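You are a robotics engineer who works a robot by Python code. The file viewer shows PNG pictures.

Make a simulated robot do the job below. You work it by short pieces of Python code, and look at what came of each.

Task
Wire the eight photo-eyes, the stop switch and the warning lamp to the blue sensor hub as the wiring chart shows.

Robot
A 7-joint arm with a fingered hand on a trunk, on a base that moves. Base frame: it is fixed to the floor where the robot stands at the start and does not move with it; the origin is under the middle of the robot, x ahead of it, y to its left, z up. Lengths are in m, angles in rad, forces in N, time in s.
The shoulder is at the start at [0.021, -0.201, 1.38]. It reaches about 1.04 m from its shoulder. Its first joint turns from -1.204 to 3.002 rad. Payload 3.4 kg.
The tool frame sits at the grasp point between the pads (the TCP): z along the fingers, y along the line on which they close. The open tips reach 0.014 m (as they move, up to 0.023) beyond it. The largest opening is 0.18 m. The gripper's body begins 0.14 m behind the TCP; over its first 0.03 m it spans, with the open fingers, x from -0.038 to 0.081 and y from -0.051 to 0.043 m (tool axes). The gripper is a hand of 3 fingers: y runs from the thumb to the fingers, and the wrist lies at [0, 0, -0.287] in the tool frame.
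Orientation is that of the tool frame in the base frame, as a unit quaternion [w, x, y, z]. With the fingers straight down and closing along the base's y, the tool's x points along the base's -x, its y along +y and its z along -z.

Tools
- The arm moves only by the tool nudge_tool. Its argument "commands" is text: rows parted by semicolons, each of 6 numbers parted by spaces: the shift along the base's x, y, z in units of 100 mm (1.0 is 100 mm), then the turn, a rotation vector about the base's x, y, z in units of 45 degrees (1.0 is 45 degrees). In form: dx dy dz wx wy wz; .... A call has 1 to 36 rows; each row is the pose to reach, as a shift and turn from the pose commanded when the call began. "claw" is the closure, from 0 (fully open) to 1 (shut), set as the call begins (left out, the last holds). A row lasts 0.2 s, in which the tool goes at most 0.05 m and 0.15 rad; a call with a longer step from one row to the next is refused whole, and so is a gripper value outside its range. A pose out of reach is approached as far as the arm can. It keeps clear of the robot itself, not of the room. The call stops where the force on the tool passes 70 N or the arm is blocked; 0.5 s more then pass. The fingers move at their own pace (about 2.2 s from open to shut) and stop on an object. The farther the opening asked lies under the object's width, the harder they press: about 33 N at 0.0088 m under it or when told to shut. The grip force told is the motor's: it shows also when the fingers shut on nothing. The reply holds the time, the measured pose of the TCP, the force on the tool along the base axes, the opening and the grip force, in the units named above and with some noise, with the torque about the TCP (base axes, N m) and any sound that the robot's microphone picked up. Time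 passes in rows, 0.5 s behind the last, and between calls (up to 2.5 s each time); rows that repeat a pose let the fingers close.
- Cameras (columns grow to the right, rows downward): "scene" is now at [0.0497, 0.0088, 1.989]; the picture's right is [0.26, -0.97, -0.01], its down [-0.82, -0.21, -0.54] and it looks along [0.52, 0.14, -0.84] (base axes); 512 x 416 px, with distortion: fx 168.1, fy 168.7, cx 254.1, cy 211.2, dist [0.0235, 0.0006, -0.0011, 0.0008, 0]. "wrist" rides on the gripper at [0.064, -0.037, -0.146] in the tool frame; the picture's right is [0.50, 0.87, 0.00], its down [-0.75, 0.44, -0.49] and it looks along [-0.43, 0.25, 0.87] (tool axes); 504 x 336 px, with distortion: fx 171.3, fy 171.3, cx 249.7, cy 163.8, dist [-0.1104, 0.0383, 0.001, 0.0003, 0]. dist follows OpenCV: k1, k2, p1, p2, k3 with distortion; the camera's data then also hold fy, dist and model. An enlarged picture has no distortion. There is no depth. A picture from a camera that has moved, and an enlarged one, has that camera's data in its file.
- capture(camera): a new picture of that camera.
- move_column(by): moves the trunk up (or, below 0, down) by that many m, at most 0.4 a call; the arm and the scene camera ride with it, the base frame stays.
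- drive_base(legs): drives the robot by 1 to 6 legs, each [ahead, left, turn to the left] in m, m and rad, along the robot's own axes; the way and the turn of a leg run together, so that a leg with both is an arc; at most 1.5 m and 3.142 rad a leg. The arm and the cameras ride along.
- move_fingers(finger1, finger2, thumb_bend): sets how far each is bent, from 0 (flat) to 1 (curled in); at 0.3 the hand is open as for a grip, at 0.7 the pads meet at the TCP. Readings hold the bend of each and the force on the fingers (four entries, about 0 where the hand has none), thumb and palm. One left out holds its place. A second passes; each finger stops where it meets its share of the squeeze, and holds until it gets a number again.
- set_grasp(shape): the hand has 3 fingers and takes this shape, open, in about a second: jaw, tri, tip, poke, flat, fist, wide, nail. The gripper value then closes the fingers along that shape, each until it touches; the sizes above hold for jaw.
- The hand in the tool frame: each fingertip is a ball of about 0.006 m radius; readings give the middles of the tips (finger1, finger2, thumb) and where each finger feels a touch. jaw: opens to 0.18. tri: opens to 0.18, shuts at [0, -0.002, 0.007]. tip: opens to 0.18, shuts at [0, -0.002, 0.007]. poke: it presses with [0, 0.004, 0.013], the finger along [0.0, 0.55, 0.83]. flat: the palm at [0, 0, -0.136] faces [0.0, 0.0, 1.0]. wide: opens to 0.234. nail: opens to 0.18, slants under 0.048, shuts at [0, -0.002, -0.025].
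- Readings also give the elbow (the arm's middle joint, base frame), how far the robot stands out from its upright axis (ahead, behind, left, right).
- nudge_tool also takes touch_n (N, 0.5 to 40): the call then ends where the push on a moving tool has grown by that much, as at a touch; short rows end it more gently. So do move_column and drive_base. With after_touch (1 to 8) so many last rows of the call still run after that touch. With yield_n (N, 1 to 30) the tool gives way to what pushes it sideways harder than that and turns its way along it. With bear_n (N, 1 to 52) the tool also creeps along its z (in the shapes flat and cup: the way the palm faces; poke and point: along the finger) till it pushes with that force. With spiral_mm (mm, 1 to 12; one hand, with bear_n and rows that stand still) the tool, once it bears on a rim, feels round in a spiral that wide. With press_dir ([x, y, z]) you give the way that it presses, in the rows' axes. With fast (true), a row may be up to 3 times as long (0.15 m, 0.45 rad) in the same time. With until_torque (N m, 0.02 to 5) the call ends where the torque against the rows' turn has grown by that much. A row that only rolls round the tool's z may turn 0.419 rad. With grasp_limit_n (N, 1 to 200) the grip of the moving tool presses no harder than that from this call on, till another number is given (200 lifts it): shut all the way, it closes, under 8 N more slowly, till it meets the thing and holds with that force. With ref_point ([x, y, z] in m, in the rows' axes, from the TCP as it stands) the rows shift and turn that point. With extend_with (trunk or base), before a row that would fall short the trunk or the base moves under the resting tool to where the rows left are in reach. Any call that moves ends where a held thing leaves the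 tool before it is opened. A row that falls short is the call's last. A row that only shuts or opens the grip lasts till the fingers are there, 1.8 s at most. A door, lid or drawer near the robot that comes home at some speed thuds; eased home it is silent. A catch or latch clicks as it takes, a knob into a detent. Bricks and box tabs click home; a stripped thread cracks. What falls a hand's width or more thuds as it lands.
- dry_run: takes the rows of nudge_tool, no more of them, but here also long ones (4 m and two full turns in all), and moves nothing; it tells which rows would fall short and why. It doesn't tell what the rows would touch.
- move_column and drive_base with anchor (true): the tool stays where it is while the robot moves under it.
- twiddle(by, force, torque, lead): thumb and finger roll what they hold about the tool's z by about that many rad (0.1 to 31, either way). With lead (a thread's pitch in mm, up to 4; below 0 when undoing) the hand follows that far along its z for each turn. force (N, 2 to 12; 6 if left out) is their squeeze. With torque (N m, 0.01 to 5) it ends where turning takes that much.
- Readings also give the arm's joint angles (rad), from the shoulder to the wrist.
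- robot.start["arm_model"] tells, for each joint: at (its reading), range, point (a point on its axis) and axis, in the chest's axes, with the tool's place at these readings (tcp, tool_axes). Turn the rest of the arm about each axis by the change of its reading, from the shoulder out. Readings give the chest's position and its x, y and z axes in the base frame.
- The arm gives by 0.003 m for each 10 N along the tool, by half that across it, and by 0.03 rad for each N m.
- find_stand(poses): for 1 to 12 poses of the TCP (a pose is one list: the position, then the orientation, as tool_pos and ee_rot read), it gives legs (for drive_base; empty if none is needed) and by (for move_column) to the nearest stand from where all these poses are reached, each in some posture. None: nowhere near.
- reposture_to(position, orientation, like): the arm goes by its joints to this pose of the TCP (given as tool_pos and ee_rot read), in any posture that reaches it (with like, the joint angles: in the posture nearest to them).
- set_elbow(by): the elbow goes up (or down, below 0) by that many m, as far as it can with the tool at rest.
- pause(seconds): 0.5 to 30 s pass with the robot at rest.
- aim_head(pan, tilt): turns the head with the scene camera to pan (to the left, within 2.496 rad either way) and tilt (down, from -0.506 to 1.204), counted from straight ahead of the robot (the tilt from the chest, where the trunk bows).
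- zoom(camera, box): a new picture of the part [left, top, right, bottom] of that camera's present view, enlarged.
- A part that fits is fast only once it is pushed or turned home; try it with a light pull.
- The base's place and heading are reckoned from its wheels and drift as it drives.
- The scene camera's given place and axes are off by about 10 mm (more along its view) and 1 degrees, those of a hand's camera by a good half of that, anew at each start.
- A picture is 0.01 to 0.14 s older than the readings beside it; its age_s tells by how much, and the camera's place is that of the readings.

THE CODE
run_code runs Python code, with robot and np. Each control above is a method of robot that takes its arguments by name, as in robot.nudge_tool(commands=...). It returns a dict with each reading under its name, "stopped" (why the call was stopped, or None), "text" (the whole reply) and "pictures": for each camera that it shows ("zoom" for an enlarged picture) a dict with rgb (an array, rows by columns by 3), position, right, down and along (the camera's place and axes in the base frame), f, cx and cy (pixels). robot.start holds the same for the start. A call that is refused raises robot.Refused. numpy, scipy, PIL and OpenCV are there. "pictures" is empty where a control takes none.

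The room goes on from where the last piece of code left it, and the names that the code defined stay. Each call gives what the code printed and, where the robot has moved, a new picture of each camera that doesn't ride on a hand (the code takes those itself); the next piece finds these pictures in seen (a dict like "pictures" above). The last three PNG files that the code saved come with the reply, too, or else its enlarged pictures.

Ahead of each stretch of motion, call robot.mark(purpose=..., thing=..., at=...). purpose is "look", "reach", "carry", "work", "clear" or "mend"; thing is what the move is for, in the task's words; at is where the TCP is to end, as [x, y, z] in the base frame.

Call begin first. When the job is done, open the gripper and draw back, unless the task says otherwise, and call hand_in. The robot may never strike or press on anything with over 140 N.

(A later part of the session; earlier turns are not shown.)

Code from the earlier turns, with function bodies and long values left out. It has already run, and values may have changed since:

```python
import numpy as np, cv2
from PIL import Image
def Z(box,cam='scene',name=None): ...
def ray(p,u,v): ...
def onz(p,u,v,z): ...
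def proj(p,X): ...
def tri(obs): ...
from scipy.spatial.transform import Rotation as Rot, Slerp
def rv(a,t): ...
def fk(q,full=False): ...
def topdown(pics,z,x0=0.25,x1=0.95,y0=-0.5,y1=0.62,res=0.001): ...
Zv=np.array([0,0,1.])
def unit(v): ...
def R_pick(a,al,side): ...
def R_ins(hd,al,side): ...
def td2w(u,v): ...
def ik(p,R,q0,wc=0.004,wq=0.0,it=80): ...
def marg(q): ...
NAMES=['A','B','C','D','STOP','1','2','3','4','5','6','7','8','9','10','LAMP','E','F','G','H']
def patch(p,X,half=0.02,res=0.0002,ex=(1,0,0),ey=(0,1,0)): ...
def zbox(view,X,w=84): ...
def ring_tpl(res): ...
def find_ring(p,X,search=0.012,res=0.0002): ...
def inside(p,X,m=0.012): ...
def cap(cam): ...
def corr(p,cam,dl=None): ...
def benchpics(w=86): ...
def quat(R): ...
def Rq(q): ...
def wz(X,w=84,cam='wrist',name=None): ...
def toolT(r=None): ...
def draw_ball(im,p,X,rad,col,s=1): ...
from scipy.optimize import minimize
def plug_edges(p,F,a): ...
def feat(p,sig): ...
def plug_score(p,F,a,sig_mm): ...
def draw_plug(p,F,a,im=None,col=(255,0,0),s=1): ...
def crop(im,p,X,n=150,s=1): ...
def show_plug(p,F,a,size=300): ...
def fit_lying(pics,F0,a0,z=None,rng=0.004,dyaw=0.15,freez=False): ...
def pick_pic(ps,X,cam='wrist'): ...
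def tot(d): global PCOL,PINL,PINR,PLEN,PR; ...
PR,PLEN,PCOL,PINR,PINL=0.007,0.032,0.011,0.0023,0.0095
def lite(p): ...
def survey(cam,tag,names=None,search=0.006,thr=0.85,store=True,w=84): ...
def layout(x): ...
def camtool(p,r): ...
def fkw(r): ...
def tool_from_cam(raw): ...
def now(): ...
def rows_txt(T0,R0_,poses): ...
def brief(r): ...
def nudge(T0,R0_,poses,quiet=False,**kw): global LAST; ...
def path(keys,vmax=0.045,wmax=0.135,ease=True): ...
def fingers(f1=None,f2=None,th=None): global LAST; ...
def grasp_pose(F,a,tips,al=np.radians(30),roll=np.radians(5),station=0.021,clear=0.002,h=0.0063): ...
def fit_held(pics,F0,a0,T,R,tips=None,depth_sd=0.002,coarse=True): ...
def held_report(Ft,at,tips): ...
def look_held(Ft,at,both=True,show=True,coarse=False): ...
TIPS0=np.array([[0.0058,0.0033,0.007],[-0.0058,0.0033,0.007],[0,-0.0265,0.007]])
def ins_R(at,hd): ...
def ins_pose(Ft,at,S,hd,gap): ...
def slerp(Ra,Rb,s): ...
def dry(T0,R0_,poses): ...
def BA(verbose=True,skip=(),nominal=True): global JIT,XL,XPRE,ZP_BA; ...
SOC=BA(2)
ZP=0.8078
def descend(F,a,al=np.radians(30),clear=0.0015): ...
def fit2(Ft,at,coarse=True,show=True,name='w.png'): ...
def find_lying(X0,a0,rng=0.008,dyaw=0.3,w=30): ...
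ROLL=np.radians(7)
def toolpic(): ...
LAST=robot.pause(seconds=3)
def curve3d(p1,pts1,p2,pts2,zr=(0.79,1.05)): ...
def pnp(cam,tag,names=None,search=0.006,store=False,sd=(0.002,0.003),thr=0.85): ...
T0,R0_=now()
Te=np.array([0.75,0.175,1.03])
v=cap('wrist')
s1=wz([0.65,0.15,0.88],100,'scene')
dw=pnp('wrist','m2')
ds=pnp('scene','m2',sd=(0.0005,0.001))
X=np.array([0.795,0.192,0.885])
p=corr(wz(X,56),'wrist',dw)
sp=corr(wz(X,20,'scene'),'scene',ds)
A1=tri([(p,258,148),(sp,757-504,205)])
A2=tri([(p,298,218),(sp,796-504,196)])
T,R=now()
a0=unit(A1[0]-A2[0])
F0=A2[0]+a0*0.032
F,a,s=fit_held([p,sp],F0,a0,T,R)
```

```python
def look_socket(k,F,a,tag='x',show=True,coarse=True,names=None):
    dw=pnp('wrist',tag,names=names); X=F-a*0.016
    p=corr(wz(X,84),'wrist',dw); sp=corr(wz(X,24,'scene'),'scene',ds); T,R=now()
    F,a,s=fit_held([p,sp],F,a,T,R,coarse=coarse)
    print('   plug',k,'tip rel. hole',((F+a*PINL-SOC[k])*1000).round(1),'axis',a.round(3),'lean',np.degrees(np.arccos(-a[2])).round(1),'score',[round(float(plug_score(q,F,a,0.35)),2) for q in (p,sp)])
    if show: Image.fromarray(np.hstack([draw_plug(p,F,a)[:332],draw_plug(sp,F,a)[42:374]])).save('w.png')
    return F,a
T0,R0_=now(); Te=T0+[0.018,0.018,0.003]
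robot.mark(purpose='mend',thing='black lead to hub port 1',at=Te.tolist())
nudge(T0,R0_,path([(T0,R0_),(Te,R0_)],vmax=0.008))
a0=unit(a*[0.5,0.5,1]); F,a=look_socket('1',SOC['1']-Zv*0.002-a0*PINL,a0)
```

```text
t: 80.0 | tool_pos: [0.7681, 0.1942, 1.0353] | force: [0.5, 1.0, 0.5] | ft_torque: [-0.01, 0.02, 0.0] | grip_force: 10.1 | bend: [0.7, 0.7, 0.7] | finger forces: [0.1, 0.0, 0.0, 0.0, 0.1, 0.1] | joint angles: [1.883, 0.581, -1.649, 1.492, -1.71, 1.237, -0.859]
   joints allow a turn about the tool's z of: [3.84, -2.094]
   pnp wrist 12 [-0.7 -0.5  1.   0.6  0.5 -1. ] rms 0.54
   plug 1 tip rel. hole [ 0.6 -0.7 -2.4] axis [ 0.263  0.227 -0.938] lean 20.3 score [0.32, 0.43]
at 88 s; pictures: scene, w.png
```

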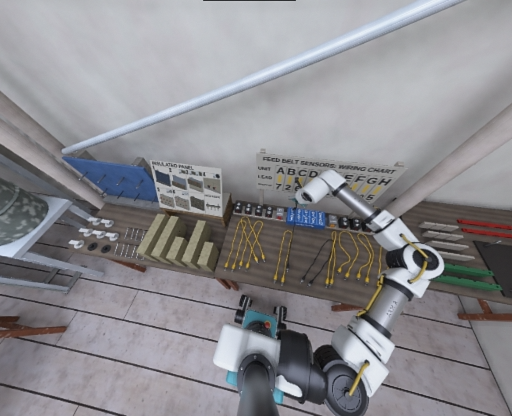

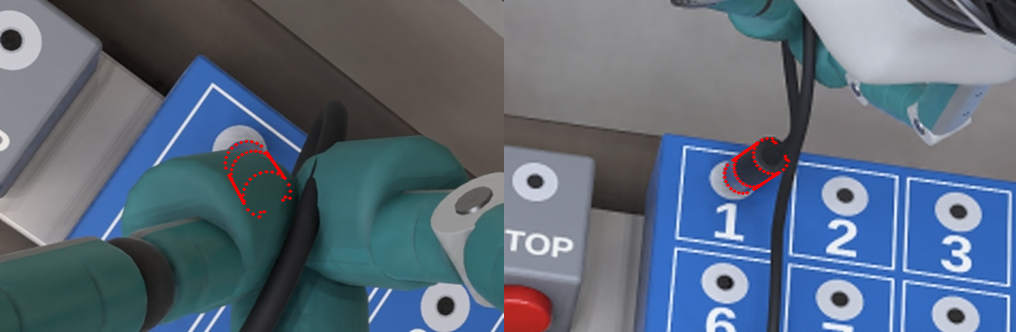

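```python
T0,R0_=now(); Te=T0+[0.016,0.014,0.003]
robot.mark(purpose='mend',thing='black lead to hub port 1',at=Te.tolist())
nudge(T0,R0_,path([(T0,R0_),(Te,R0_)],vmax=0.008))
def fit_standing(k,a0,d0=0.003,pics=None):
    """plug with its pin in the hole: lean and depth"""
    S=SOC[k]
    def pose(x):
        a=unit([x[0]*0.05,x[1]*0.05,-1]); return S+a*(x[2]*1e-3-PINL),a
    def sc(x,sg): F,a=pose(x); return -np.mean([plug_score(p,F,a,sg) for p in pics])+0.05*max(0,x[2]-10.5)
    c=[np.array([i,j,d],float) for i in np.arange(-8,8.1,2) for j in np.arange(-8,8.1,2) for d in (-3,0,3,6,9)]
    c.sort(key=lambda x:sc(x,0.9)); best=[]
    for x in c[:4]:
        for sg in (0.7,0.3):
            r=minimize(sc,x,args=(sg,),method='Nelder-Mead',options=dict(initial_simplex=np.vstack([x,x+np.eye(3)*sg]),xatol=0.04,fatol=3e-4)); x=r.x
        best.append((r.fun,x))
    f,x=min(best,key=lambda t:t[0]); F,a=pose(x)
    print('   standing in',k,'depth mm',x[2].round(1),'axis',a.round(3),'lean',np.degrees(np.arccos(-a[2])).round(1),'score',[round(float(plug_score(q,F,a,0.35)),2) for q in pics]); return F,a,x[2]
X=SOC['1']+[0,0,0.02]; sp=corr(wz(X,20,'scene'),'scene',ds); p=corr(wz(X,84),'wrist')
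F,a,dep=fit_standing('1',a,pics=[sp])
Image.fromarray(np.hstack([p['rgb'][:332],sp['rgb'][42:374],draw_plug(sp,F,a)[42:374]])).save('w.png')
```

```text
t: 89.2 | tool_pos: [0.7844, 0.2076, 1.0371] | force: [-0.7, -0.7, -0.4] | ft_torque: [0.02, 0.0, 0.01] | grip_force: 9.9 | bend: [0.7, 0.7, 0.7] | finger forces: [0.1, 0.0, 0.0, 0.1, 0.1, 0.1] | joint angles: [1.876, 0.529, -1.644, 1.415, -1.705, 1.234, -0.883]
   joints allow a turn about the tool's z of: [3.84, -2.094]
   standing in 1 depth mm 3.7 axis [ 0.043  0.121 -0.992] lean 7.4 score [0.37]
at 91 s; pictures: scene, w.png
```

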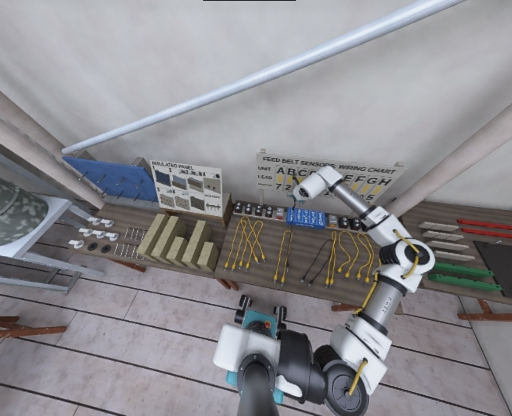

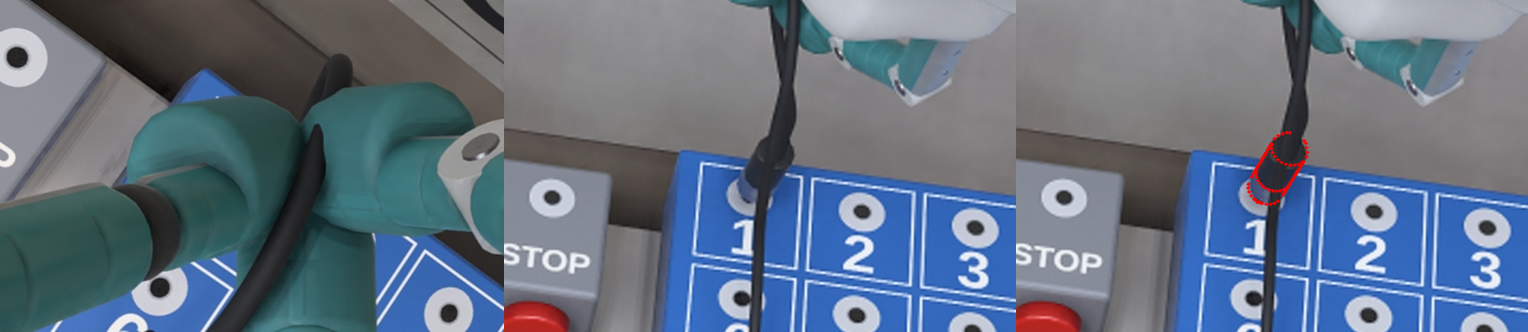

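```python
T0,R0_=now(); Te=T0+[0.002,0.014,-0.010]
robot.mark(purpose='mend',thing='black lead to hub port 1',at=Te.tolist())
nudge(T0,R0_,path([(T0,R0_),(T0+[0.002,0.012,-0.001],R0_),(Te,R0_)],vmax=0.005))
sp=corr(wz(X,20,'scene'),'scene',ds); p=corr(wz(X,84),'wrist')
F,a,dep=fit_standing('1',a,pics=[sp])
Image.fromarray(np.hstack([p['rgb'][:332],sp['rgb'][42:374],draw_plug(sp,F,a)[42:374]])).save('w.png')
```

```text
t: 96.4 | tool_pos: [0.7859, 0.2213, 1.028] | force: [0.1, 0.0, -0.1] | ft_torque: [0.0, -0.05, 0.0] | grip_force: 9.9 | bend: [0.7, 0.7, 0.7] | finger forces: [0.0, 0.0, 0.0, 0.1, 0.0, 0.0] | joint angles: [1.864, 0.499, -1.648, 1.403, -1.719, 1.225, -0.862]
   joints allow a turn about the tool's z of: [3.84, -2.094]
   standing in 1 depth mm 10.5 axis [ 0.514  0.285 -0.809] lean 36.0 score [0.31]
at 99 s; pictures: scene, w.png
```

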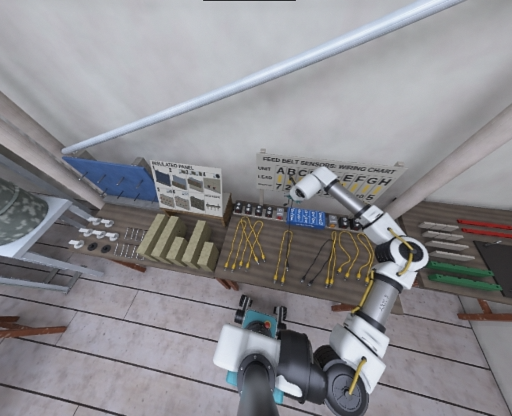

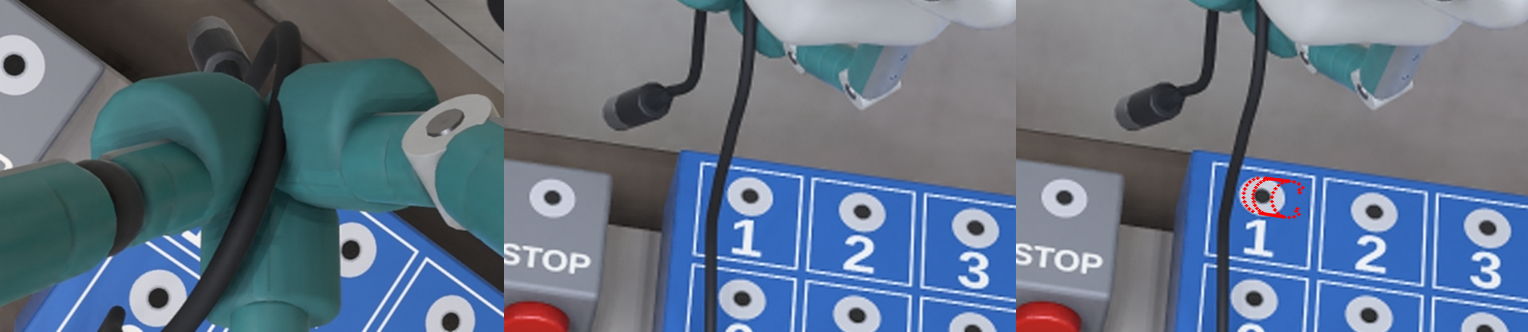

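```python
T0,R0_=now()
pr=corr(wz(X,84),'wrist'); print(tri([(p,213,38),(sp,620-504,114+42)]),T0)
Rk2=R_ins(np.radians(100),np.radians(68),-1)
keys=[(T0,R0_),(np.array([0.755,0.215,1.055]),slerp(R0_,Rk2,0.1)),(np.array([0.66,0.235,1.045]),slerp(R0_,Rk2,0.6)),(np.array([0.585,0.25,0.995]),Rk2)]
poses=path(keys,vmax=0.022,wmax=0.11); r=robot.dry_run(commands=rows_txt(T0,R0_,poses)); print(len(poses),r['text'][:300])
if 'every row is in reach' in r['text']:
    robot.mark(purpose='mend',thing='black lead for the warning lamp',at=[0.585,0.25,0.995])
    nudge(T0,R0_,poses)
    p=corr(wz([0.56,0.28,0.87],170),'wrist'); sp=corr(wz([0.56,0.24,0.87],70,'scene'),'scene')
    Image.fromarray(np.hstack([np.pad(p['rgb'],((0,416-p['rgb'].shape[0]),(0,0),(0,0))),sp['rgb']])).save('w.png')
```

```text
(array([0.8282, 0.2416, 0.8722]), np.float64(0.011388274770308373)) [0.7855 0.22   1.0279]
16 every row is in reach
fingertips at the last pose, as now bent (base frame): [[0.587, 0.259, 0.988], [0.588, 0.252, 0.985], [0.581, 0.254, 0.987]]
t: 107.1 | tool_pos: [0.5867, 0.2524, 0.9939] | force: [0.3, 0.0, -0.9] | ft_torque: [-0.04, -0.04, -0.02] | grip_force: 9.5 | bend: [0.7, 0.7, 0.7] | finger forces: [0.1, 0.0, 0.0, 0.0, 0.0, 0.1] | joint angles: [1.684, 0.649, -1.51, 1.614, -1.264, 1.382, -2.363]
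   joints allow a turn about the tool's z of: [5.76, -0.524]
at 109 s; pictures: scene, w.png
```

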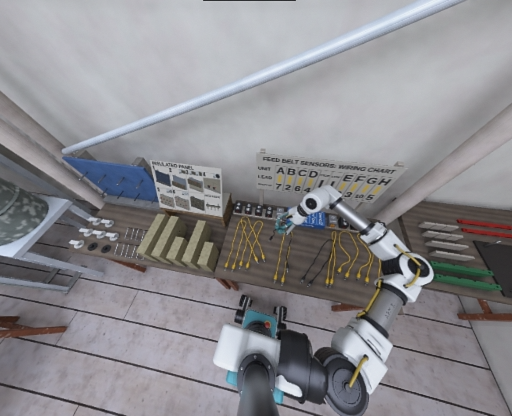

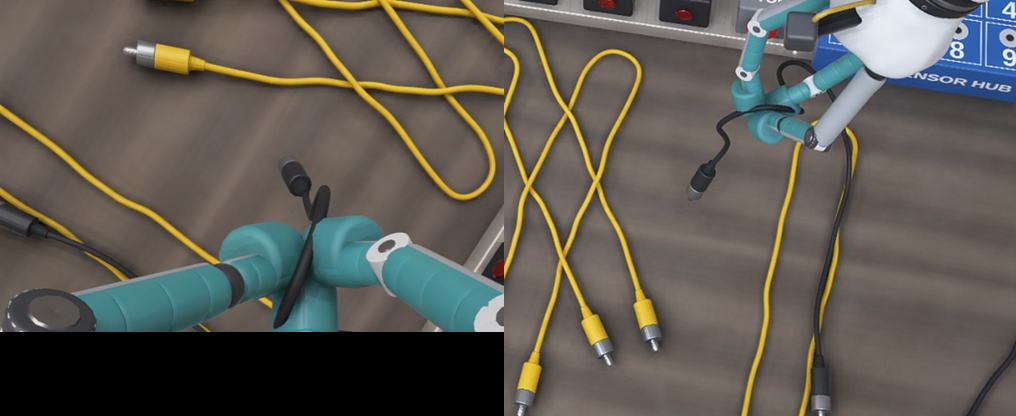

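```python
T0,R0_=now(); Te=np.array([0.645,0.258,0.83])
robot.mark(purpose='mend',thing='black lead for the warning lamp',at=Te.tolist())
nudge(T0,R0_,path([(T0,R0_),(np.array([0.598,0.252,0.93]),R0_),(Te,R0_)],vmax=0.022))
p=corr(wz([0.56,0.28,0.81],200),'wrist'); sp=corr(wz([0.56,0.24,0.81],70,'scene'),'scene')
Image.fromarray(np.hstack([np.pad(p['rgb'],((0,416-p['rgb'].shape[0]),(0,0),(0,0))),sp['rgb']])).save('w.png')
```

```text
t: 112.0 | tool_pos: [0.6426, 0.2593, 0.8292] | force: [0.1, -0.6, 0.6] | ft_torque: [-0.03, 0.01, -0.01] | grip_force: 9.7 | bend: [0.7, 0.7, 0.7] | finger forces: [0.0, 0.0, 0.1, 0.0, 0.0, 0.0] | joint angles: [1.442, 0.545, -1.581, 1.351, -1.386, 1.206, -2.583]
   joints allow a turn about the tool's z of: [5.934, -0.349]
at 112 s; pictures: scene, w.png
```

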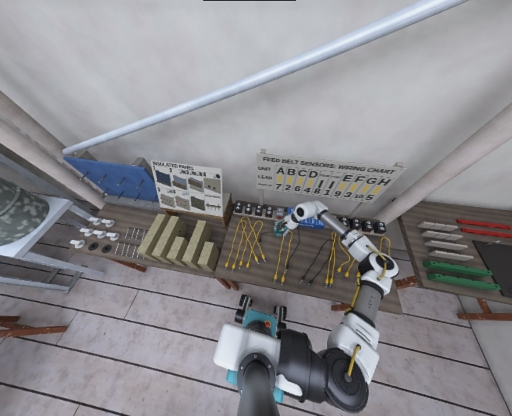

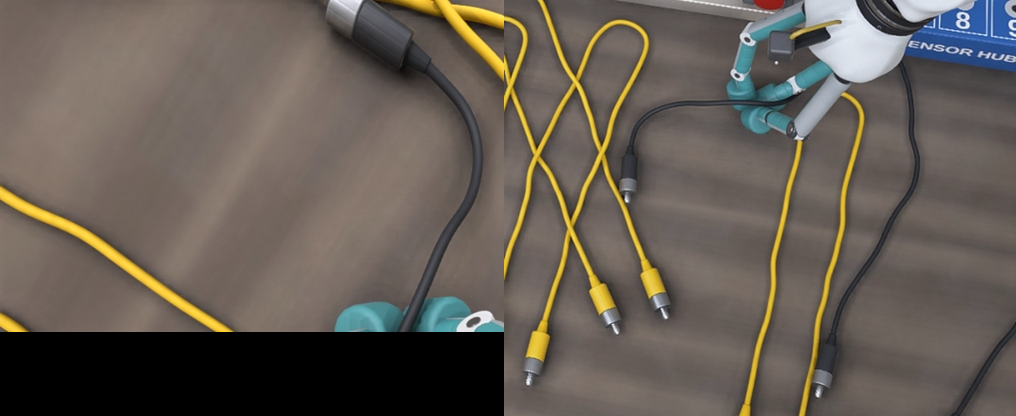

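```python
T0,R0_=now(); Te=T0+[0.012,-0.05,-0.004]
robot.mark(purpose='mend',thing='black lead for the warning lamp',at=Te.tolist())
nudge(T0,R0_,path([(T0,R0_),(Te,R0_)],vmax=0.02))
fingers(0.70,0.70,0.60)
p=corr(wz([0.6,0.28,0.81],260),'wrist'); sp=corr(wz([0.56,0.22,0.81],70,'scene'),'scene')
Image.fromarray(np.hstack([np.pad(p['rgb'],((0,416-p['rgb'].shape[0]),(0,0),(0,0))),sp['rgb']])).save('w.png')
```

```text
t: 113.2 | tool_pos: [0.6548, 0.2086, 0.8267] | force: [-0.1, 0.2, -0.4] | ft_torque: [-0.01, -0.01, -0.02] | grip_force: 10.1 | bend: [0.7, 0.7, 0.7] | finger forces: [0.0, 0.1, 0.0, 0.0, 0.1, 0.0] | joint angles: [1.447, 0.623, -1.592, 1.335, -1.347, 1.216, -2.684]
   joints allow a turn about the tool's z of: [5.934, -0.175]
t: 114.7 | tool_pos: [0.6552, 0.2088, 0.8259] | force: [0.4, 1.1, 0.6] | mean force: [-0.04, -0.02, 0.0] | ft_torque: [0.02, -0.03, 0.02] | grip_force: 0.1 | bend: [0.7, 0.7, 0.62] | finger forces: [0.0, 0.0, 0.1, 0.0, 0.0, 0.0] | joint angles: [1.447, 0.625, -1.592, 1.335, -1.347, 1.218, -2.684]
   tips [[0.0061, 0.003, 0.0076], [-0.0056, 0.0045, 0.0062], [-0.0002, -0.0237, 0.0078]] gap 0.0117
at 115 s; pictures: scene, w.png
```

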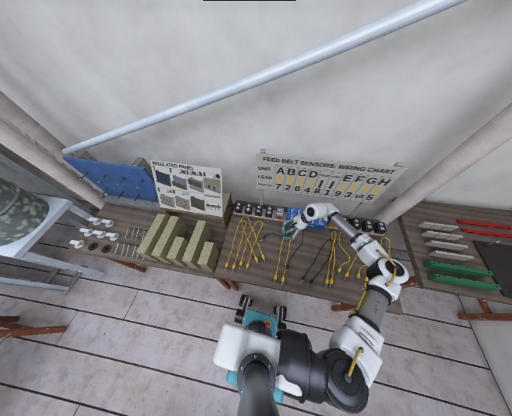

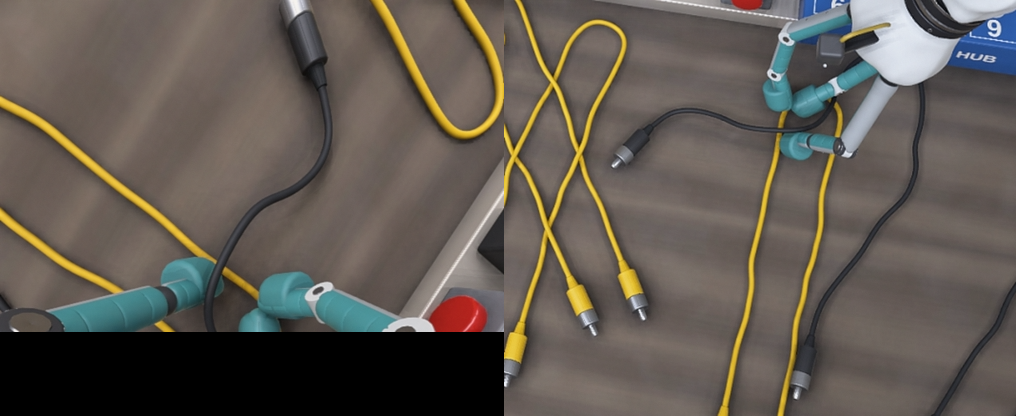

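```python
X=onz(sp,622-504,157,ZP); X2=onz(sp,645-504,132,ZP); print(X,unit(X-X2))
Fb,ab=find_lying(X+unit(X-X2)*0.003,unit(X-X2))
Tg,Rg=grasp_pose(Fb,ab,TIPS0,roll=ROLL,clear=0.002,h=0.006)
T0,R0_=now()
keys=[(T0,R0_),(T0+[-0.006,0,0.02],R0_),(T0+[-0.012,0.02,0.06],slerp(R0_,Rg,0.15)),(Tg+[0.005,-0.02,0.06],slerp(R0_,Rg,0.8)),(Tg+[0,0,0.025],Rg)]
poses=path(keys,vmax=0.035); r=robot.dry_run(commands=rows_txt(T0,R0_,poses)); print(len(poses),r['text'][:300],Rot.from_matrix(Rg@R0_.T).as_rotvec())
C=np.array(LAST['chest axes']).T; ch=np.array(LAST['chest position'])
print(ik(C.T@(Tg-ch),C.T@Rg,[1.5,0.5,-1.6,1.3,-1.2,1.5,0.]))
```

```text
[0.5783 0.3426 0.8078] [-0.8937  0.4487  0.    ]
scene fit [0.5752 0.3447 0.8078] [-0.8825  0.4702  0.    ] 0.43
20 every row is in reach
fingertips at the last pose, as now bent (base frame): [[0.59, 0.32, 0.832], [0.582, 0.325, 0.839], [0.601, 0.35, 0.832]] [-0.7772  0.8284 -2.1036]
(array([ 1.4969,  0.1213, -1.8214,  0.8136, -1.0491,  1.5941, -0.4077]), np.float64(4.2934765110418976e-05))
at 115 s; pictures: scene, 551_zoom.png
```

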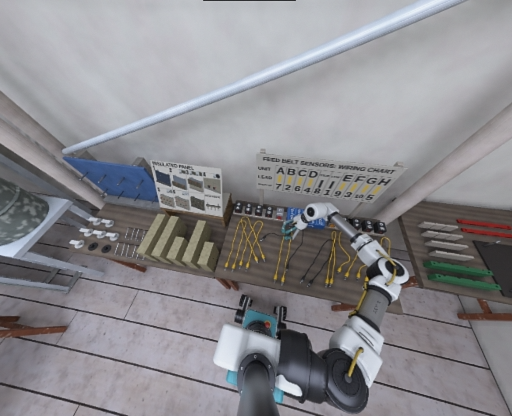

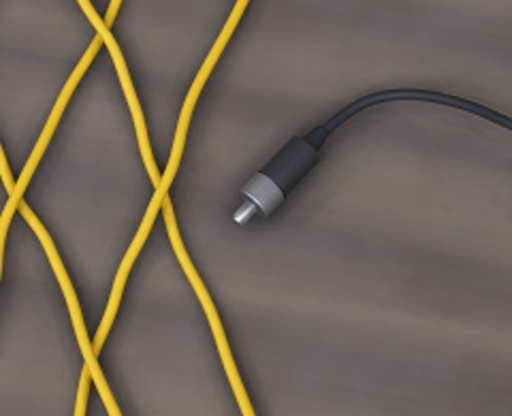

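```python
robot.mark(purpose='mend',thing='black lead for the warning lamp',at=Tg.tolist())
nudge(T0,R0_,poses); print(LAST['fingertips'])
sp=corr(wz([0.6,0.25,0.81],70,'scene'),'scene'); p=toolpic()
Image.fromarray(np.hstack([p['rgb'][:332],sp['rgb'][42:374]])).save('w.png')
```

```text
t: 119.5 | tool_pos: [0.5916, 0.3246, 0.8402] | force: [-0.5, -0.6, -0.2] | ft_torque: [0.0, 0.01, 0.02] | grip_force: 0.0 | bend: [0.7, 0.7, 0.6] | finger forces: [0.0, 0.0, 0.1, 0.0, 0.1, 0.0] | joint angles: [1.531, 0.119, -1.806, 0.836, -1.042, 1.621, -0.374]
   joints allow a turn about the tool's z of: [3.491, -2.618]
[[0.0061, 0.003, 0.0076], [-0.0056, 0.0045, 0.0062], [0.0, -0.0291, 0.0071]]
at 119 s; pictures: scene, w.png
```

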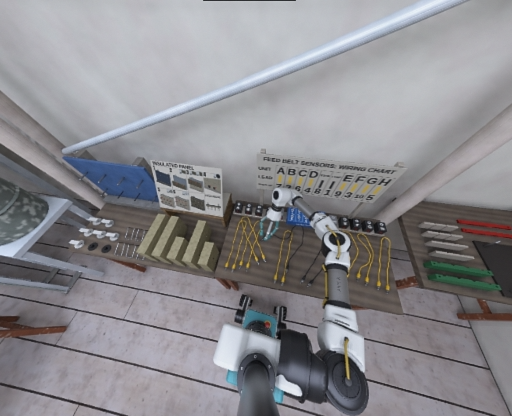

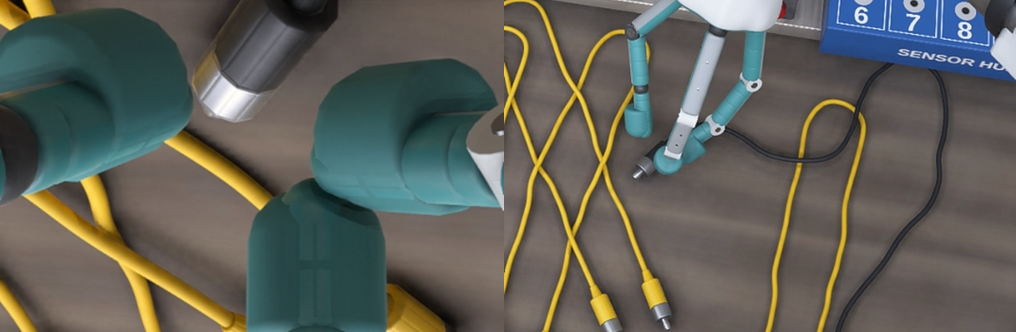

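```python
def descend(F,a,al=np.radians(30),clear=0.0015,station=0.021,tips=None):
    tips=TIPS0 if tips is None else tips
    p=corr(wz(F-a*0.012),'wrist'); F2,a2,s=fit_lying([p],F,a,rng=0.004,dyaw=0); print('wrist fit',F2,a2,round(s,2),'shift',((F2-F)*1000).round(1))
    if s<0.3: Image.fromarray(draw_plug(p,F2,a2)).save('w.png'); raise RuntimeError('poor fit')
    T0,R0_=tool_from_cam(cap('wrist')); Tg,Rg=grasp_pose(F2,a2,tips,al=al,roll=ROLL,clear=clear,h=0.006,station=station)
    hs=[h for h in (0.020,0.015,0.010,0.006,0.003,0.0015,0.0,-0.001,-0.002,-0.003,-0.004) if h<T0[2]-Tg[2]-0.002]
    nudge(T0,R0_,[(Tg+[0,0,h],Rg) for h in hs],touch_n=2.0)
    T1,R1=now(); print('   off',((T1-Tg)*1000).round(1))
    return F2,a2,T1,R1
TIPS1=TIPS0.copy(); TIPS1[2,1]=-0.029
robot.mark(purpose='mend',thing='black lead for the warning lamp',at=Tg.tolist())
Fb,ab,T1,R1=descend(Fb,ab,clear=0.002,station=0.026,tips=TIPS1)
d=ab*0.005; dn=np.array([0,0,-0.0012])
nudge(T1,R1,[(T1+dn,R1),(T1+dn+d*0.33,R1),(T1+dn+d*0.66,R1)]+[(T1+dn+d,R1)]*6); print(LAST['fingertips'])
f=np.array(LAST['mean force']); print('along',f@ab,'across',f@np.cross(Zv,ab),'normal',f[2]); T2,R2=now(); print((T2-T1)*1000,(T2-T1)@ab*1000)
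```

```text
wrist fit [0.5735 0.3461 0.8078] [-0.8694  0.4942  0.    ] 0.48 shift [-1.7  1.4  0. ]
stopped: stopped in row 10: the force on the tool changed by as much as was asked; the commanded pose now lies on the row's line, as far along as the tool got | t: 121.9 | tool_pos: [0.596, 0.3232, 0.8186] | force: [1.1, -1.8, 3.3] | ft_torque: [0.06, -0.03, -0.01] | grip_force: 1.7 | bend: [0.7, 0.7, 0.61] | finger forces: [0.0, 0.0, 0.0, 0.0, 2.8, 0.0] | joint angles: [1.496, 0.117, -1.812, 0.808, -1.051, 1.592, -0.382]
   touch: [-, -, [0.0039, -0.0308, 0.0148]]
   joints allow a turn about the tool's z of: [3.491, -2.618]
   stopped in row 10: the force on the tool changed by as much as was asked; the commanded pose now lies on the row's line, as far along as the tool got
   off [ 1.4 -0.3  1. ]
t: 124.0 | tool_pos: [0.5918, 0.3262, 0.818] | force: [1.6, 0.6, 4.4] | mean force: [0.62, -0.55, 3.27] | ft_torque: [0.13, -0.05, -0.03] | grip_force: 2.1 | bend: [0.7, 0.7, 0.61] | finger forces: [0.1, 0.0, 0.0, 0.1, 4.1, 0.0] | joint angles: [1.494, 0.126, -1.806, 0.831, -1.051, 1.58, -0.368]
   touch: [-, -, [0.0037, -0.0308, 0.0155]]
   joints allow a turn about the tool's z of: [3.491, -2.618]
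[[0.0061, 0.003, 0.0076], [-0.0056, 0.0045, 0.0062], [0.0002, -0.0287, 0.008]]
along -0.8108041613113715 across 0.1717457772411408 normal 3.27
[-4.916   3.7246  0.8487] 6.1143590300178206
at 124 s; pictures: scene, 563_zoom.png
```

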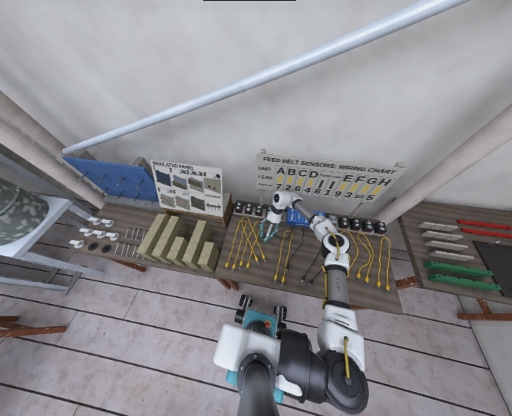

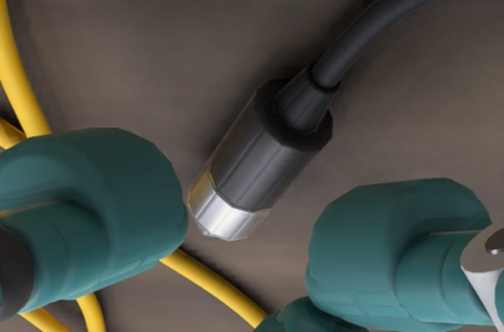

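```python
T1,R1=now(); up=np.array([0,0,0.0006])
nudge(T1,R1,[(T1+up,R1)]*5,claw=1.0,grasp_limit_n=9); print(LAST['fingertips'])
T1,R1=now(); Ft,at=R1.T@(Fb-T1),R1.T@ab; Ft[1]+=0.001
def net_angles(Ft,at):
    w=unit(np.cross([0,1,0],at)); w=w*np.sign(w[2]); out=[]
    for c_ in ([0.0042,0.0017,0.008],[-0.0042,0.0017,0.008],[0,-0.0205,0.0066]):
        d=Ft-np.array(c_); d-=(d@at)*at; out.append(np.degrees(np.arctan2(d@w,abs(d[1]))))
    print('   contact angles toward tips (f1,f2,thumb)',np.round(out,0))
Ft,at,T,R,p,sp=fit2(Ft,at,show=False); net_angles(Ft,at)
if LAST['grip_force']>6:
    robot.mark(purpose='carry',thing='black lead to hub port 1',at=(T1+[0,0,0.03]).tolist())
    nudge(T1,R1,[(T1+[0,0,h],R1) for h in (0.005,0.013,0.022,0.03)]); print(LAST['fingertips'])
    Ft,at,T,R,p,sp=fit2(Ft,at,coarse=False); net_angles(Ft,at)
```

```text
t: 125.0 | tool_pos: [0.5889, 0.3261, 0.8174] | force: [-0.2, -0.5, 1.5] | mean force: [0.24, 0.54, 1.37] | ft_torque: [0.0, 0.01, -0.05] | grip_force: 6.2 | bend: [0.7, 0.7, 0.63] | finger forces: [0.0, 0.0, 0.0, 0.1, 6.2, 0.0] | joint angles: [1.494, 0.124, -1.808, 0.833, -1.052, 1.581, -0.367]
   touch: [-, -, [-0.0004, -0.0166, 0.0076]]
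   joints allow a turn about the tool's z of: [3.491, -2.618]
[[0.004, 0.0022, 0.0078], [-0.0042, 0.0021, 0.0075], [0.0003, -0.0207, 0.0072]]
   in hand F [-0.0181 -0.0101  0.0197] a [-0.8688 -0.0065  0.4951] tilt 29.7 stations [25.1 18.1 22.1] radii [12.2 12.7 10.8]
   score 0.34 [np.float64(0.4), np.float64(0.28)]
   contact angles toward tips (f1,f2,thumb) [-4. 16. 13.]
t: 126.3 | tool_pos: [0.5895, 0.3245, 0.8484] | force: [-0.2, -0.4, -0.6] | ft_torque: [0.0, 0.02, 0.0] | grip_force: 6.6 | bend: [0.7, 0.7, 0.63] | finger forces: [0.0, 0.0, 0.1, 0.0, 6.0, 0.1] | joint angles: [1.534, 0.14, -1.791, 0.869, -1.042, 1.611, -0.335]
   touch: [-, -, [0.0006, -0.0179, 0.0081]]
   joints allow a turn about the tool's z of: [3.491, -2.618]
[[0.004, 0.0022, 0.0078], [-0.0042, 0.0021, 0.0075], [0.0003, -0.0207, 0.0072]]
   in hand F [-0.0181 -0.0097  0.0208] a [-0.8611 -0.0088  0.5083] tilt 30.6 stations [25.8 18.9 22.7] radii [11.7 12.5 11.4]
   score 0.29 [np.float64(0.43), np.float64(0.15)]
   contact angles toward tips (f1,f2,thumb) [-2. 19. 15.]
at 126 s; pictures: scene, w.png
```

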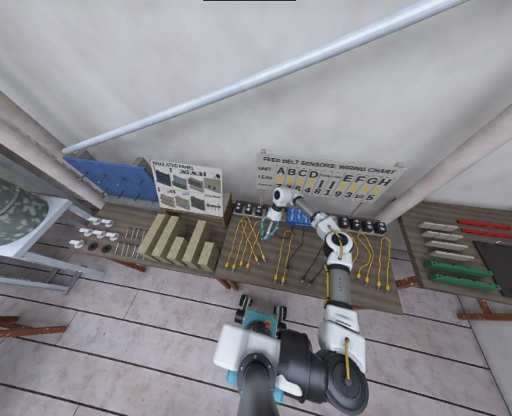

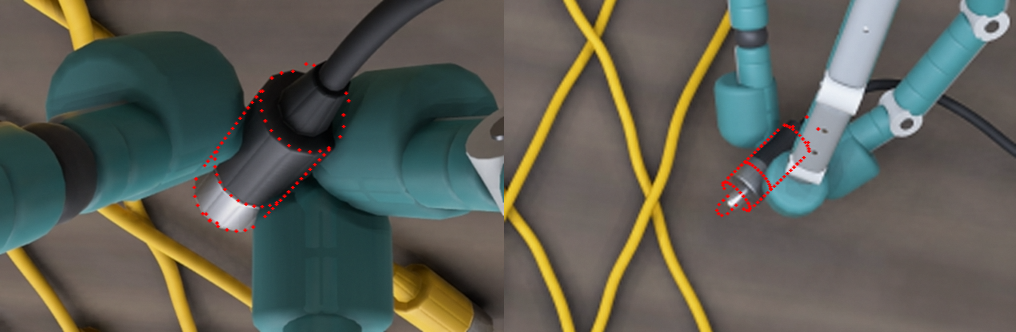

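```python
BALLS=np.array([[0.0042,0.0017,0.008],[-0.0042,0.0017,0.008],[0,-0.021,0.007]])
def fitw(Ft,at,coarse=False,show=True,name='w.png'):
    T,R=now(); p=corr(wz(T+R@np.array([-0.005,-0.009,0.011])),'wrist'); F,a,s=fit_held([p],T+R@Ft,R@at,T,R,coarse=coarse,depth_sd=0.001)
    Ft,at=R.T@(F-T),R.T@a; held_report(Ft,at,BALLS); print('   score',round(s,2)); net_angles(Ft,at)
    im=draw_plug(p,F,a)[:332]
    if show: Image.fromarray(im).save(name)
    return Ft,at,T,R,im
Ft,at,T0,R0_,im0=fitw(np.array([-0.017,-0.0105,0.019]),unit([-0.8535,-0.0123,0.5209]),show=False)
hd=np.radians(20); Th,Rh=ins_pose(Ft,at,SOC['1'],hd,0.014); ims=[im0]
robot.mark(purpose='carry',thing='black lead to hub port 1',at=Th.tolist())
Rs=R0_.copy()
for Tn,s in ((np.array([0.61,0.305,0.862]),0.33),(np.array([0.635,0.28,0.875]),0.66),(np.array([0.66,0.255,0.89]),1.0)):
    T0,R0_=now(); nudge(T0,R0_,path([(T0,R0_),(Tn,slerp(Rs,Rh,s))],vmax=0.02,wmax=0.11))
    if LAST['stopped']: break
    F1_,a1_,T,R,im=fitw(Ft,at,show=False); ims.append(im)
    dev=np.degrees(np.arccos(min(1,a1_@at))); Ft,at=F1_,a1_
    if dev>6: break
Image.fromarray(np.vstack([np.hstack((ims+[im0*0]*3)[i:i+2]) for i in (0,2)])).save('w.png')
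s1=wz(T,60,'scene',name='s.png')
```

```text
in hand F [-0.0171 -0.0103  0.0192] a [-0.8536 -0.0146  0.5208] tilt 31.4 stations [24.2 17.  20.8] radii [11.7 12.  11.1]
   score 0.43
   contact angles toward tips (f1,f2,thumb) [-8. 13. 10.]
t: 128.1 | tool_pos: [0.6117, 0.3043, 0.8624] | force: [0.8, -1.0, 0.3] | ft_torque: [0.03, -0.01, -0.02] | grip_force: 6.0 | bend: [0.7, 0.7, 0.63] | finger forces: [0.1, 0.1, 0.1, 0.0, 5.9, 0.1] | joint angles: [1.712, 0.311, -1.822, 1.405, -1.412, 1.292, -0.244]
   touch: [-, -, [0.0, -0.0172, 0.0073]]
   joints allow a turn about the tool's z of: [3.316, -2.618]
   in hand F [-0.0172 -0.0102  0.0191] a [-0.8649 -0.0209  0.5015] tilt 30.1 stations [24.3 17.1 20.7] radii [11.5 12.  11.3]
   score 0.41
   contact angles toward tips (f1,f2,thumb) [-6. 15. 11.]
t: 129.9 | tool_pos: [0.6333, 0.2808, 0.8756] | force: [-0.2, 0.6, 0.4] | ft_torque: [-0.02, 0.02, 0.01] | grip_force: 6.2 | bend: [0.7, 0.7, 0.63] | finger forces: [0.0, 0.0, 0.0, 0.0, 5.9, 0.0] | joint angles: [1.857, 0.415, -1.934, 1.848, -1.965, 1.084, -0.007]
   touch: [-, -, [0.0001, -0.017, 0.0079]]
   joints allow a turn about the tool's z of: [3.84, -3.142]
   in hand F [-0.0171 -0.0105  0.0196] a [-0.8608 -0.0342  0.5078] tilt 30.5 stations [24.7 17.4 20.8] radii [11.4 12.1 11.5]
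   score 0.36
   contact angles toward tips (f1,f2,thumb) [-4. 16. 13.]
t: 131.8 | tool_pos: [0.6585, 0.2546, 0.8921] | force: [-0.1, -0.2, 0.2] | ft_torque: [-0.01, 0.02, 0.01] | grip_force: 6.4 | bend: [0.7, 0.7, 0.63] | finger forces: [0.0, 0.0, 0.0, 0.0, 5.8, 0.0] | joint angles: [1.803, 0.539, -2.056, 2.189, -2.824, 1.136, 0.211]
   touch: [-, -, [-0.0008, -0.016, 0.008]]
   joints allow a turn about the tool's z of: [3.84, -3.84]
   in hand F [-0.0172 -0.0105  0.0197] a [-0.8656 -0.044   0.4988] tilt 29.9 stations [24.9 17.7 20.8] radii [11.1 12.  11.7]
   score 0.37
   contact angles toward tips (f1,f2,thumb) [-3. 18. 14.]
at 132 s; pictures: scene, w.png, s.png
```

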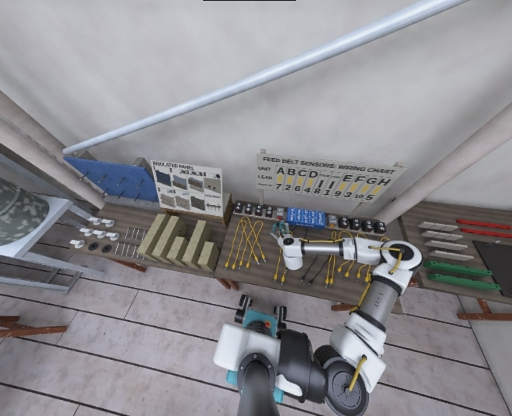

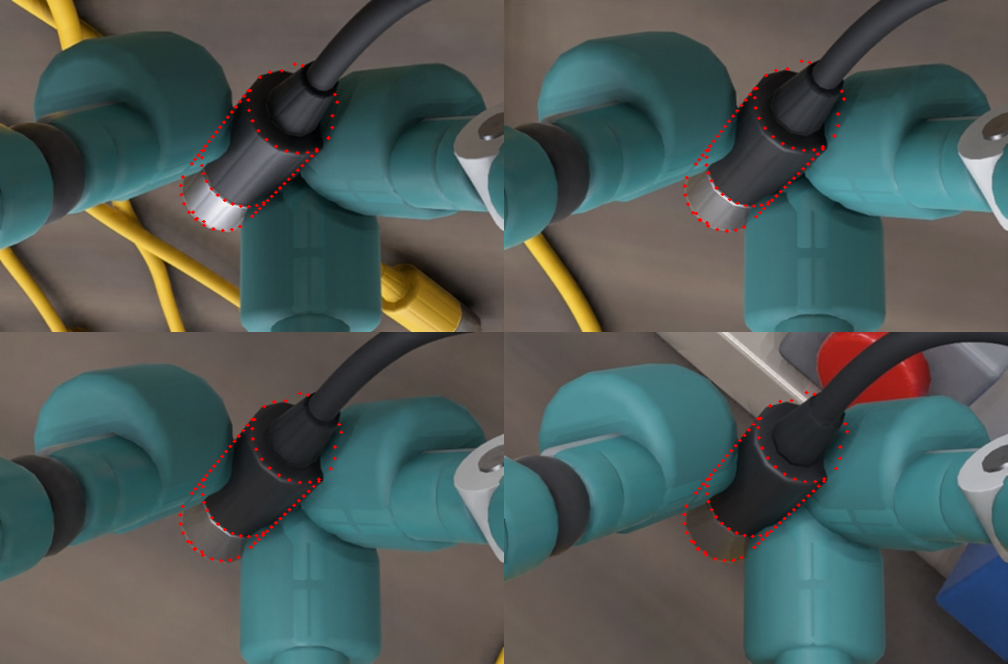

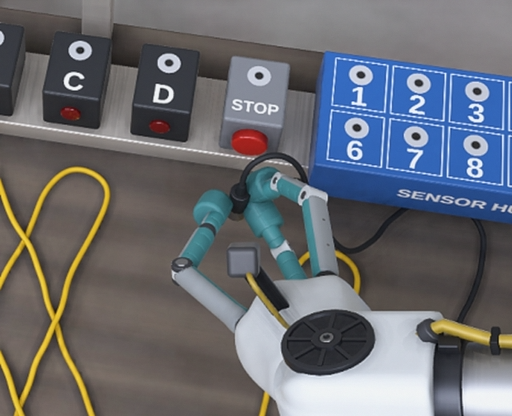

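```python
hd=np.radians(35); Th,Rh=ins_pose(Ft,at,SOC['1'],hd,0.012); ims=[]
robot.mark(purpose='carry',thing='black lead to hub port 1',at=Th.tolist())
for Tn in (np.array([0.695,0.228,0.95]),np.array([0.765,0.20,0.95]),Th):
    T0,R0_=now(); nudge(T0,R0_,path([(T0,R0_),(Tn,Rh)],vmax=0.02,wmax=0.11))
    if LAST['stopped']: break
    F1_,a1_,T,R,im=fitw(Ft,at,show=False); ims.append(im)
    dev=np.degrees(np.arccos(min(1,a1_@at))); Ft,at=F1_,a1_
    if dev>6: break
s1=wz(T,50,'scene')
Image.fromarray(np.vstack([np.hstack((ims+[im0*0]*3)[:2]),np.hstack([(ims+[im0*0]*3)[2],s1['rgb'][42:374,:504]])])).save('w.png')
```

```text
t: 133.5 | tool_pos: [0.6928, 0.2268, 0.9509] | force: [0.7, -1.0, -0.8] | ft_torque: [0.0, 0.05, 0.0] | grip_force: 6.1 | bend: [0.7, 0.7, 0.63] | finger forces: [0.0, 0.0, 0.0, 0.1, 5.6, 0.1] | joint angles: [1.93, 0.798, -2.056, 2.101, -2.67, 0.611, -0.215]
   touch: [-, -, [-0.0002, -0.0174, 0.008]]
   joints allow a turn about the tool's z of: [5.411, -3.142]
   in hand F [-0.0172 -0.0111  0.0203] a [-0.8568 -0.0699  0.5109] tilt 30.7 stations [25.5 18.3 20.9] radii [11.  12.2 11.7]
   score 0.4
   contact angles toward tips (f1,f2,thumb) [-2. 19. 15.]
t: 135.2 | tool_pos: [0.764, 0.1999, 0.9501] | force: [-0.7, 0.9, -0.1] | ft_torque: [0.03, 0.01, 0.0] | grip_force: 6.6 | bend: [0.7, 0.7, 0.63] | finger forces: [0.0, 0.1, 0.0, 0.0, 5.7, 0.1] | joint angles: [1.937, 0.785, -2.086, 1.859, -2.485, 0.398, -0.424]
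   touch: [-, -, [0.0005, -0.0171, 0.008]]
   joints allow a turn about the tool's z of: [5.585, -3.142]
   in hand F [-0.017  -0.0114  0.0203] a [-0.8547 -0.0796  0.5129] tilt 30.9 stations [25.5 18.3 20.6] radii [11.1 12.3 11.6]
   score 0.38
   contact angles toward tips (f1,f2,thumb) [-2. 19. 16.]
t: 136.6 | tool_pos: [0.8072, 0.1844, 0.9116] | force: [-0.1, 0.1, 0.5] | ft_torque: [0.01, 0.01, -0.02] | grip_force: 5.9 | bend: [0.7, 0.7, 0.63] | finger forces: [0.0, 0.0, 0.0, 0.0, 5.7, 0.1] | joint angles: [1.854, 0.737, -2.101, 1.669, -2.44, 0.267, -0.51]
   touch: [-, -, [-0.0001, -0.017, 0.0082]]
   joints allow a turn about the tool's z of: [5.585, -2.967]
   in hand F [-0.0173 -0.0115  0.0203] a [-0.861  -0.0847  0.5014] tilt 30.1 stations [25.7 18.5 20.7] radii [11.  12.3 11.6]
   score 0.39
   contact angles toward tips (f1,f2,thumb) [-1. 19. 16.]
at 137 s; pictures: scene, w.png
```

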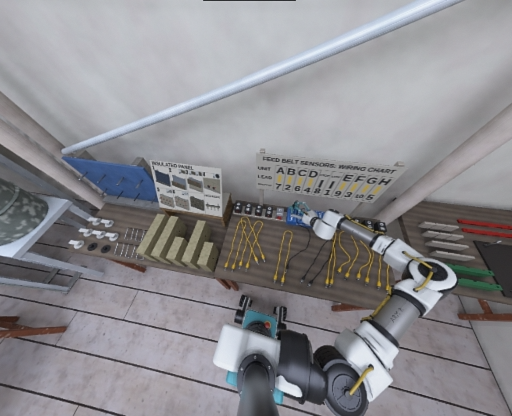

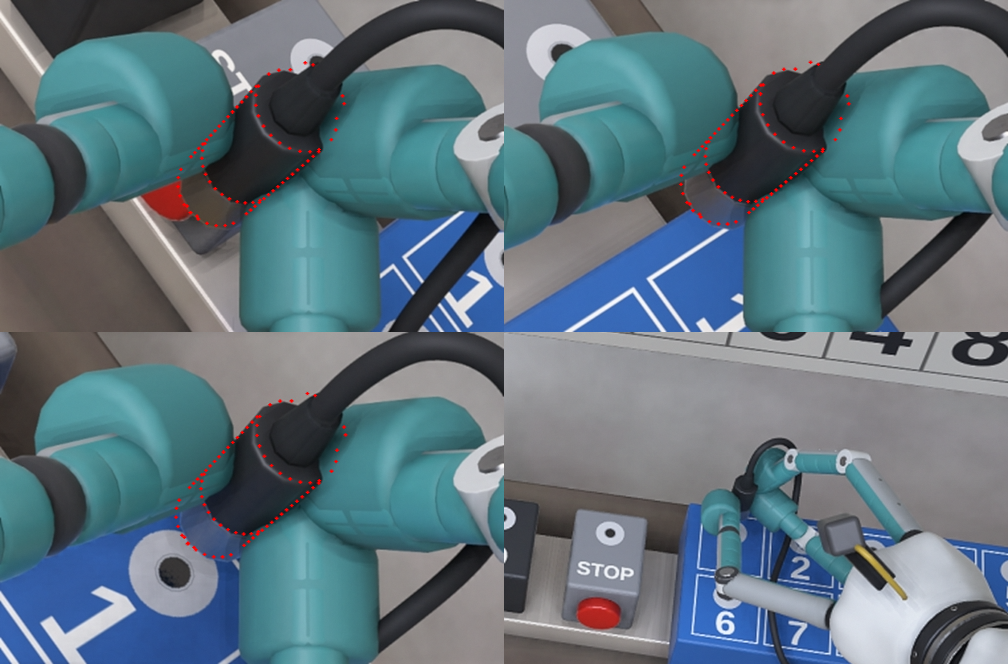

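```python
def aim(k,Ft,at,both=True,tag='x',store=False):
    global ds
    T,R=now(); near=sorted(NAMES,key=lambda n:np.linalg.norm(SOC[n]-SOC[k]))[:13]
    dw=pnp('wrist',tag,names=near,store=store); raw=wz(T+R@np.array([-0.008,-0.009,0.013])); p=corr(raw,'wrist',dw); p0=corr(raw,'wrist')
    # true tool pose from the ring-corrected camera
    Rm0=np.stack([p0['right'],p0['down'],p0['along']],1); Rm1=np.stack([p['right'],p['down'],p['along']],1); Rd=Rm1@Rm0.T
    Tt=p['position']+Rd@(T-p0['position']); Rt=Rd@R
    F,a,s=fit_held([p],Tt+Rt@Ft,Rt@at,Tt,Rt,coarse=False,depth_sd=0.001)
    print('   wrist only: tip-hole',((F+a*PINL-SOC[k])*1000).round(1),'axis',a.round(3),'score',round(s,2))
    sp=corr(wz(F-a*0.012,24,'scene'),'scene',ds)
    if both:
        F,a,s=fit_held([p,sp],F,a,Tt,Rt,coarse=False)
        print('   both: tip-hole',((F+a*PINL-SOC[k])*1000).round(1),'axis',a.round(3),'score',[round(float(plug_score(q,F,a,0.35)),2) for q in (p,sp)])
    Ft,at=Rt.T@(F-Tt),Rt.T@a; held_report(Ft,at,BALLS)
    im=draw_plug(p,F,a); 
    for X,c_ in ((SOC[k],(0,255,0)),(np.r_[(F+a*PINL)[:2],SOC[k][2]],(255,255,0))):
        u,v=proj(p,X)[0]; cv2.drawMarker(im,(int(round(u)),int(round(v))),c_,cv2.MARKER_CROSS,12,1)
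    Image.fromarray(np.hstack([im[:332],draw_plug(sp,F,a)[42:374]])).save('w.png')
    return Ft,at,Tt,Rt,F,a
ds=pnp('scene','h2',sd=(0.0005,0.001),store=True)
Ft,at,Tt,Rt,F,a=aim('1',Ft,at,tag='h2',store=True)
```

```text
pnp scene 9 [-0.   0.   0.  -0.1  0.   0.1] rms 0.06
   pnp wrist 10 [-0.3  0.4 -0.1  0.  -0.5 -0.8] rms 0.5
   wrist only: tip-hole [ 0.9  2.7 10.8] axis [-0.029  0.046 -0.999] score 0.39
   both: tip-hole [ 0.1  2.  12.3] axis [-0.022  0.037 -0.999] score [0.39, 0.36]
   in hand F [-0.0166 -0.0117  0.0191] a [-0.858  -0.0817  0.5072] tilt 30.5 stations [24.6 17.3 19.6] radii [11.5 12.4 11.1]
at 137 s; pictures: w.png
```

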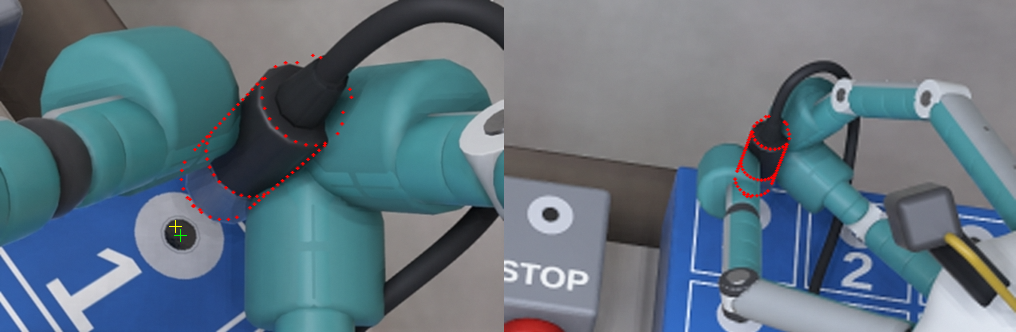

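```python
def pin_state(k,Ft,at,off=None):
    T,R=now(); 
    if off is not None: T=T+off[0]; R=off[1]@R
    tip=T+R@(Ft+at*PINL); return (tip-SOC[k])*1000
Tn,Rn=now(); OFF=(Tt-Tn,Rt@Rn.T)
Tq,Rq_=ins_pose(Ft,at,SOC['1'],hd,0.0)
robot.mark(purpose='work',thing='black lead into hub port 1',at=(Tq-Zv*PINL).tolist())
nudge(Tt,Rt,[(Tq+Zv*h,Rq_) for h in (0.007,0.004,0.002,0.0,-0.002,-0.004,-0.006,-0.008,-0.010,-0.011)],touch_n=2.5)
print(pin_state('1',Ft,at,OFF),LAST['fingertips'])
Ft2,at2,Tt,Rt,F,a=aim('1',Ft,at)
```

```text
stopped: stopped in row 8: the force on the tool changed by as much as was asked; the commanded pose now lies on the row's line, as far along as the tool got | t: 138.6 | tool_pos: [0.8033, 0.1844, 0.8981] | force: [-0.5, 1.2, -0.9] | ft_torque: [0.02, 0.01, 0.01] | grip_force: 9.4 | bend: [0.7, 0.71, 0.63] | finger forces: [0.0, 0.0, 0.0, 0.0, 8.6, 0.0] | joint angles: [1.787, 0.745, -2.061, 1.648, -2.436, 0.26, -0.604]
   touch: [-, -, [-0.0004, -0.0175, 0.0065]]
   joints allow a turn about the tool's z of: [5.76, -2.967]
   stopped in row 8: the force on the tool changed by as much as was asked; the commanded pose now lies on the row's line, as far along as the tool got
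[-2.0242 -0.8123 -1.1073] [[0.004, 0.0022, 0.0078], [-0.0039, 0.0011, 0.0079], [0.0006, -0.0195, 0.0063]]
   pnp wrist 9 [-0.2 -0.4  0.7  1.  -1.8 -0.2] rms 0.4
   wrist only: tip-hole [-1.7  0.8 -1.4] axis [-0.022  0.024 -0.999] score 0.38
   both: tip-hole [-1.9  0.7 -1. ] axis [-0.022  0.025 -0.999] score [0.39, 0.36]
   in hand F [-0.0163 -0.0122  0.0187] a [-0.8563 -0.1088  0.5049] tilt 30.3 stations [24.4 17.2 18.9] radii [11.3 12.4 11.1]
at 139 s; pictures: scene, w.png
```

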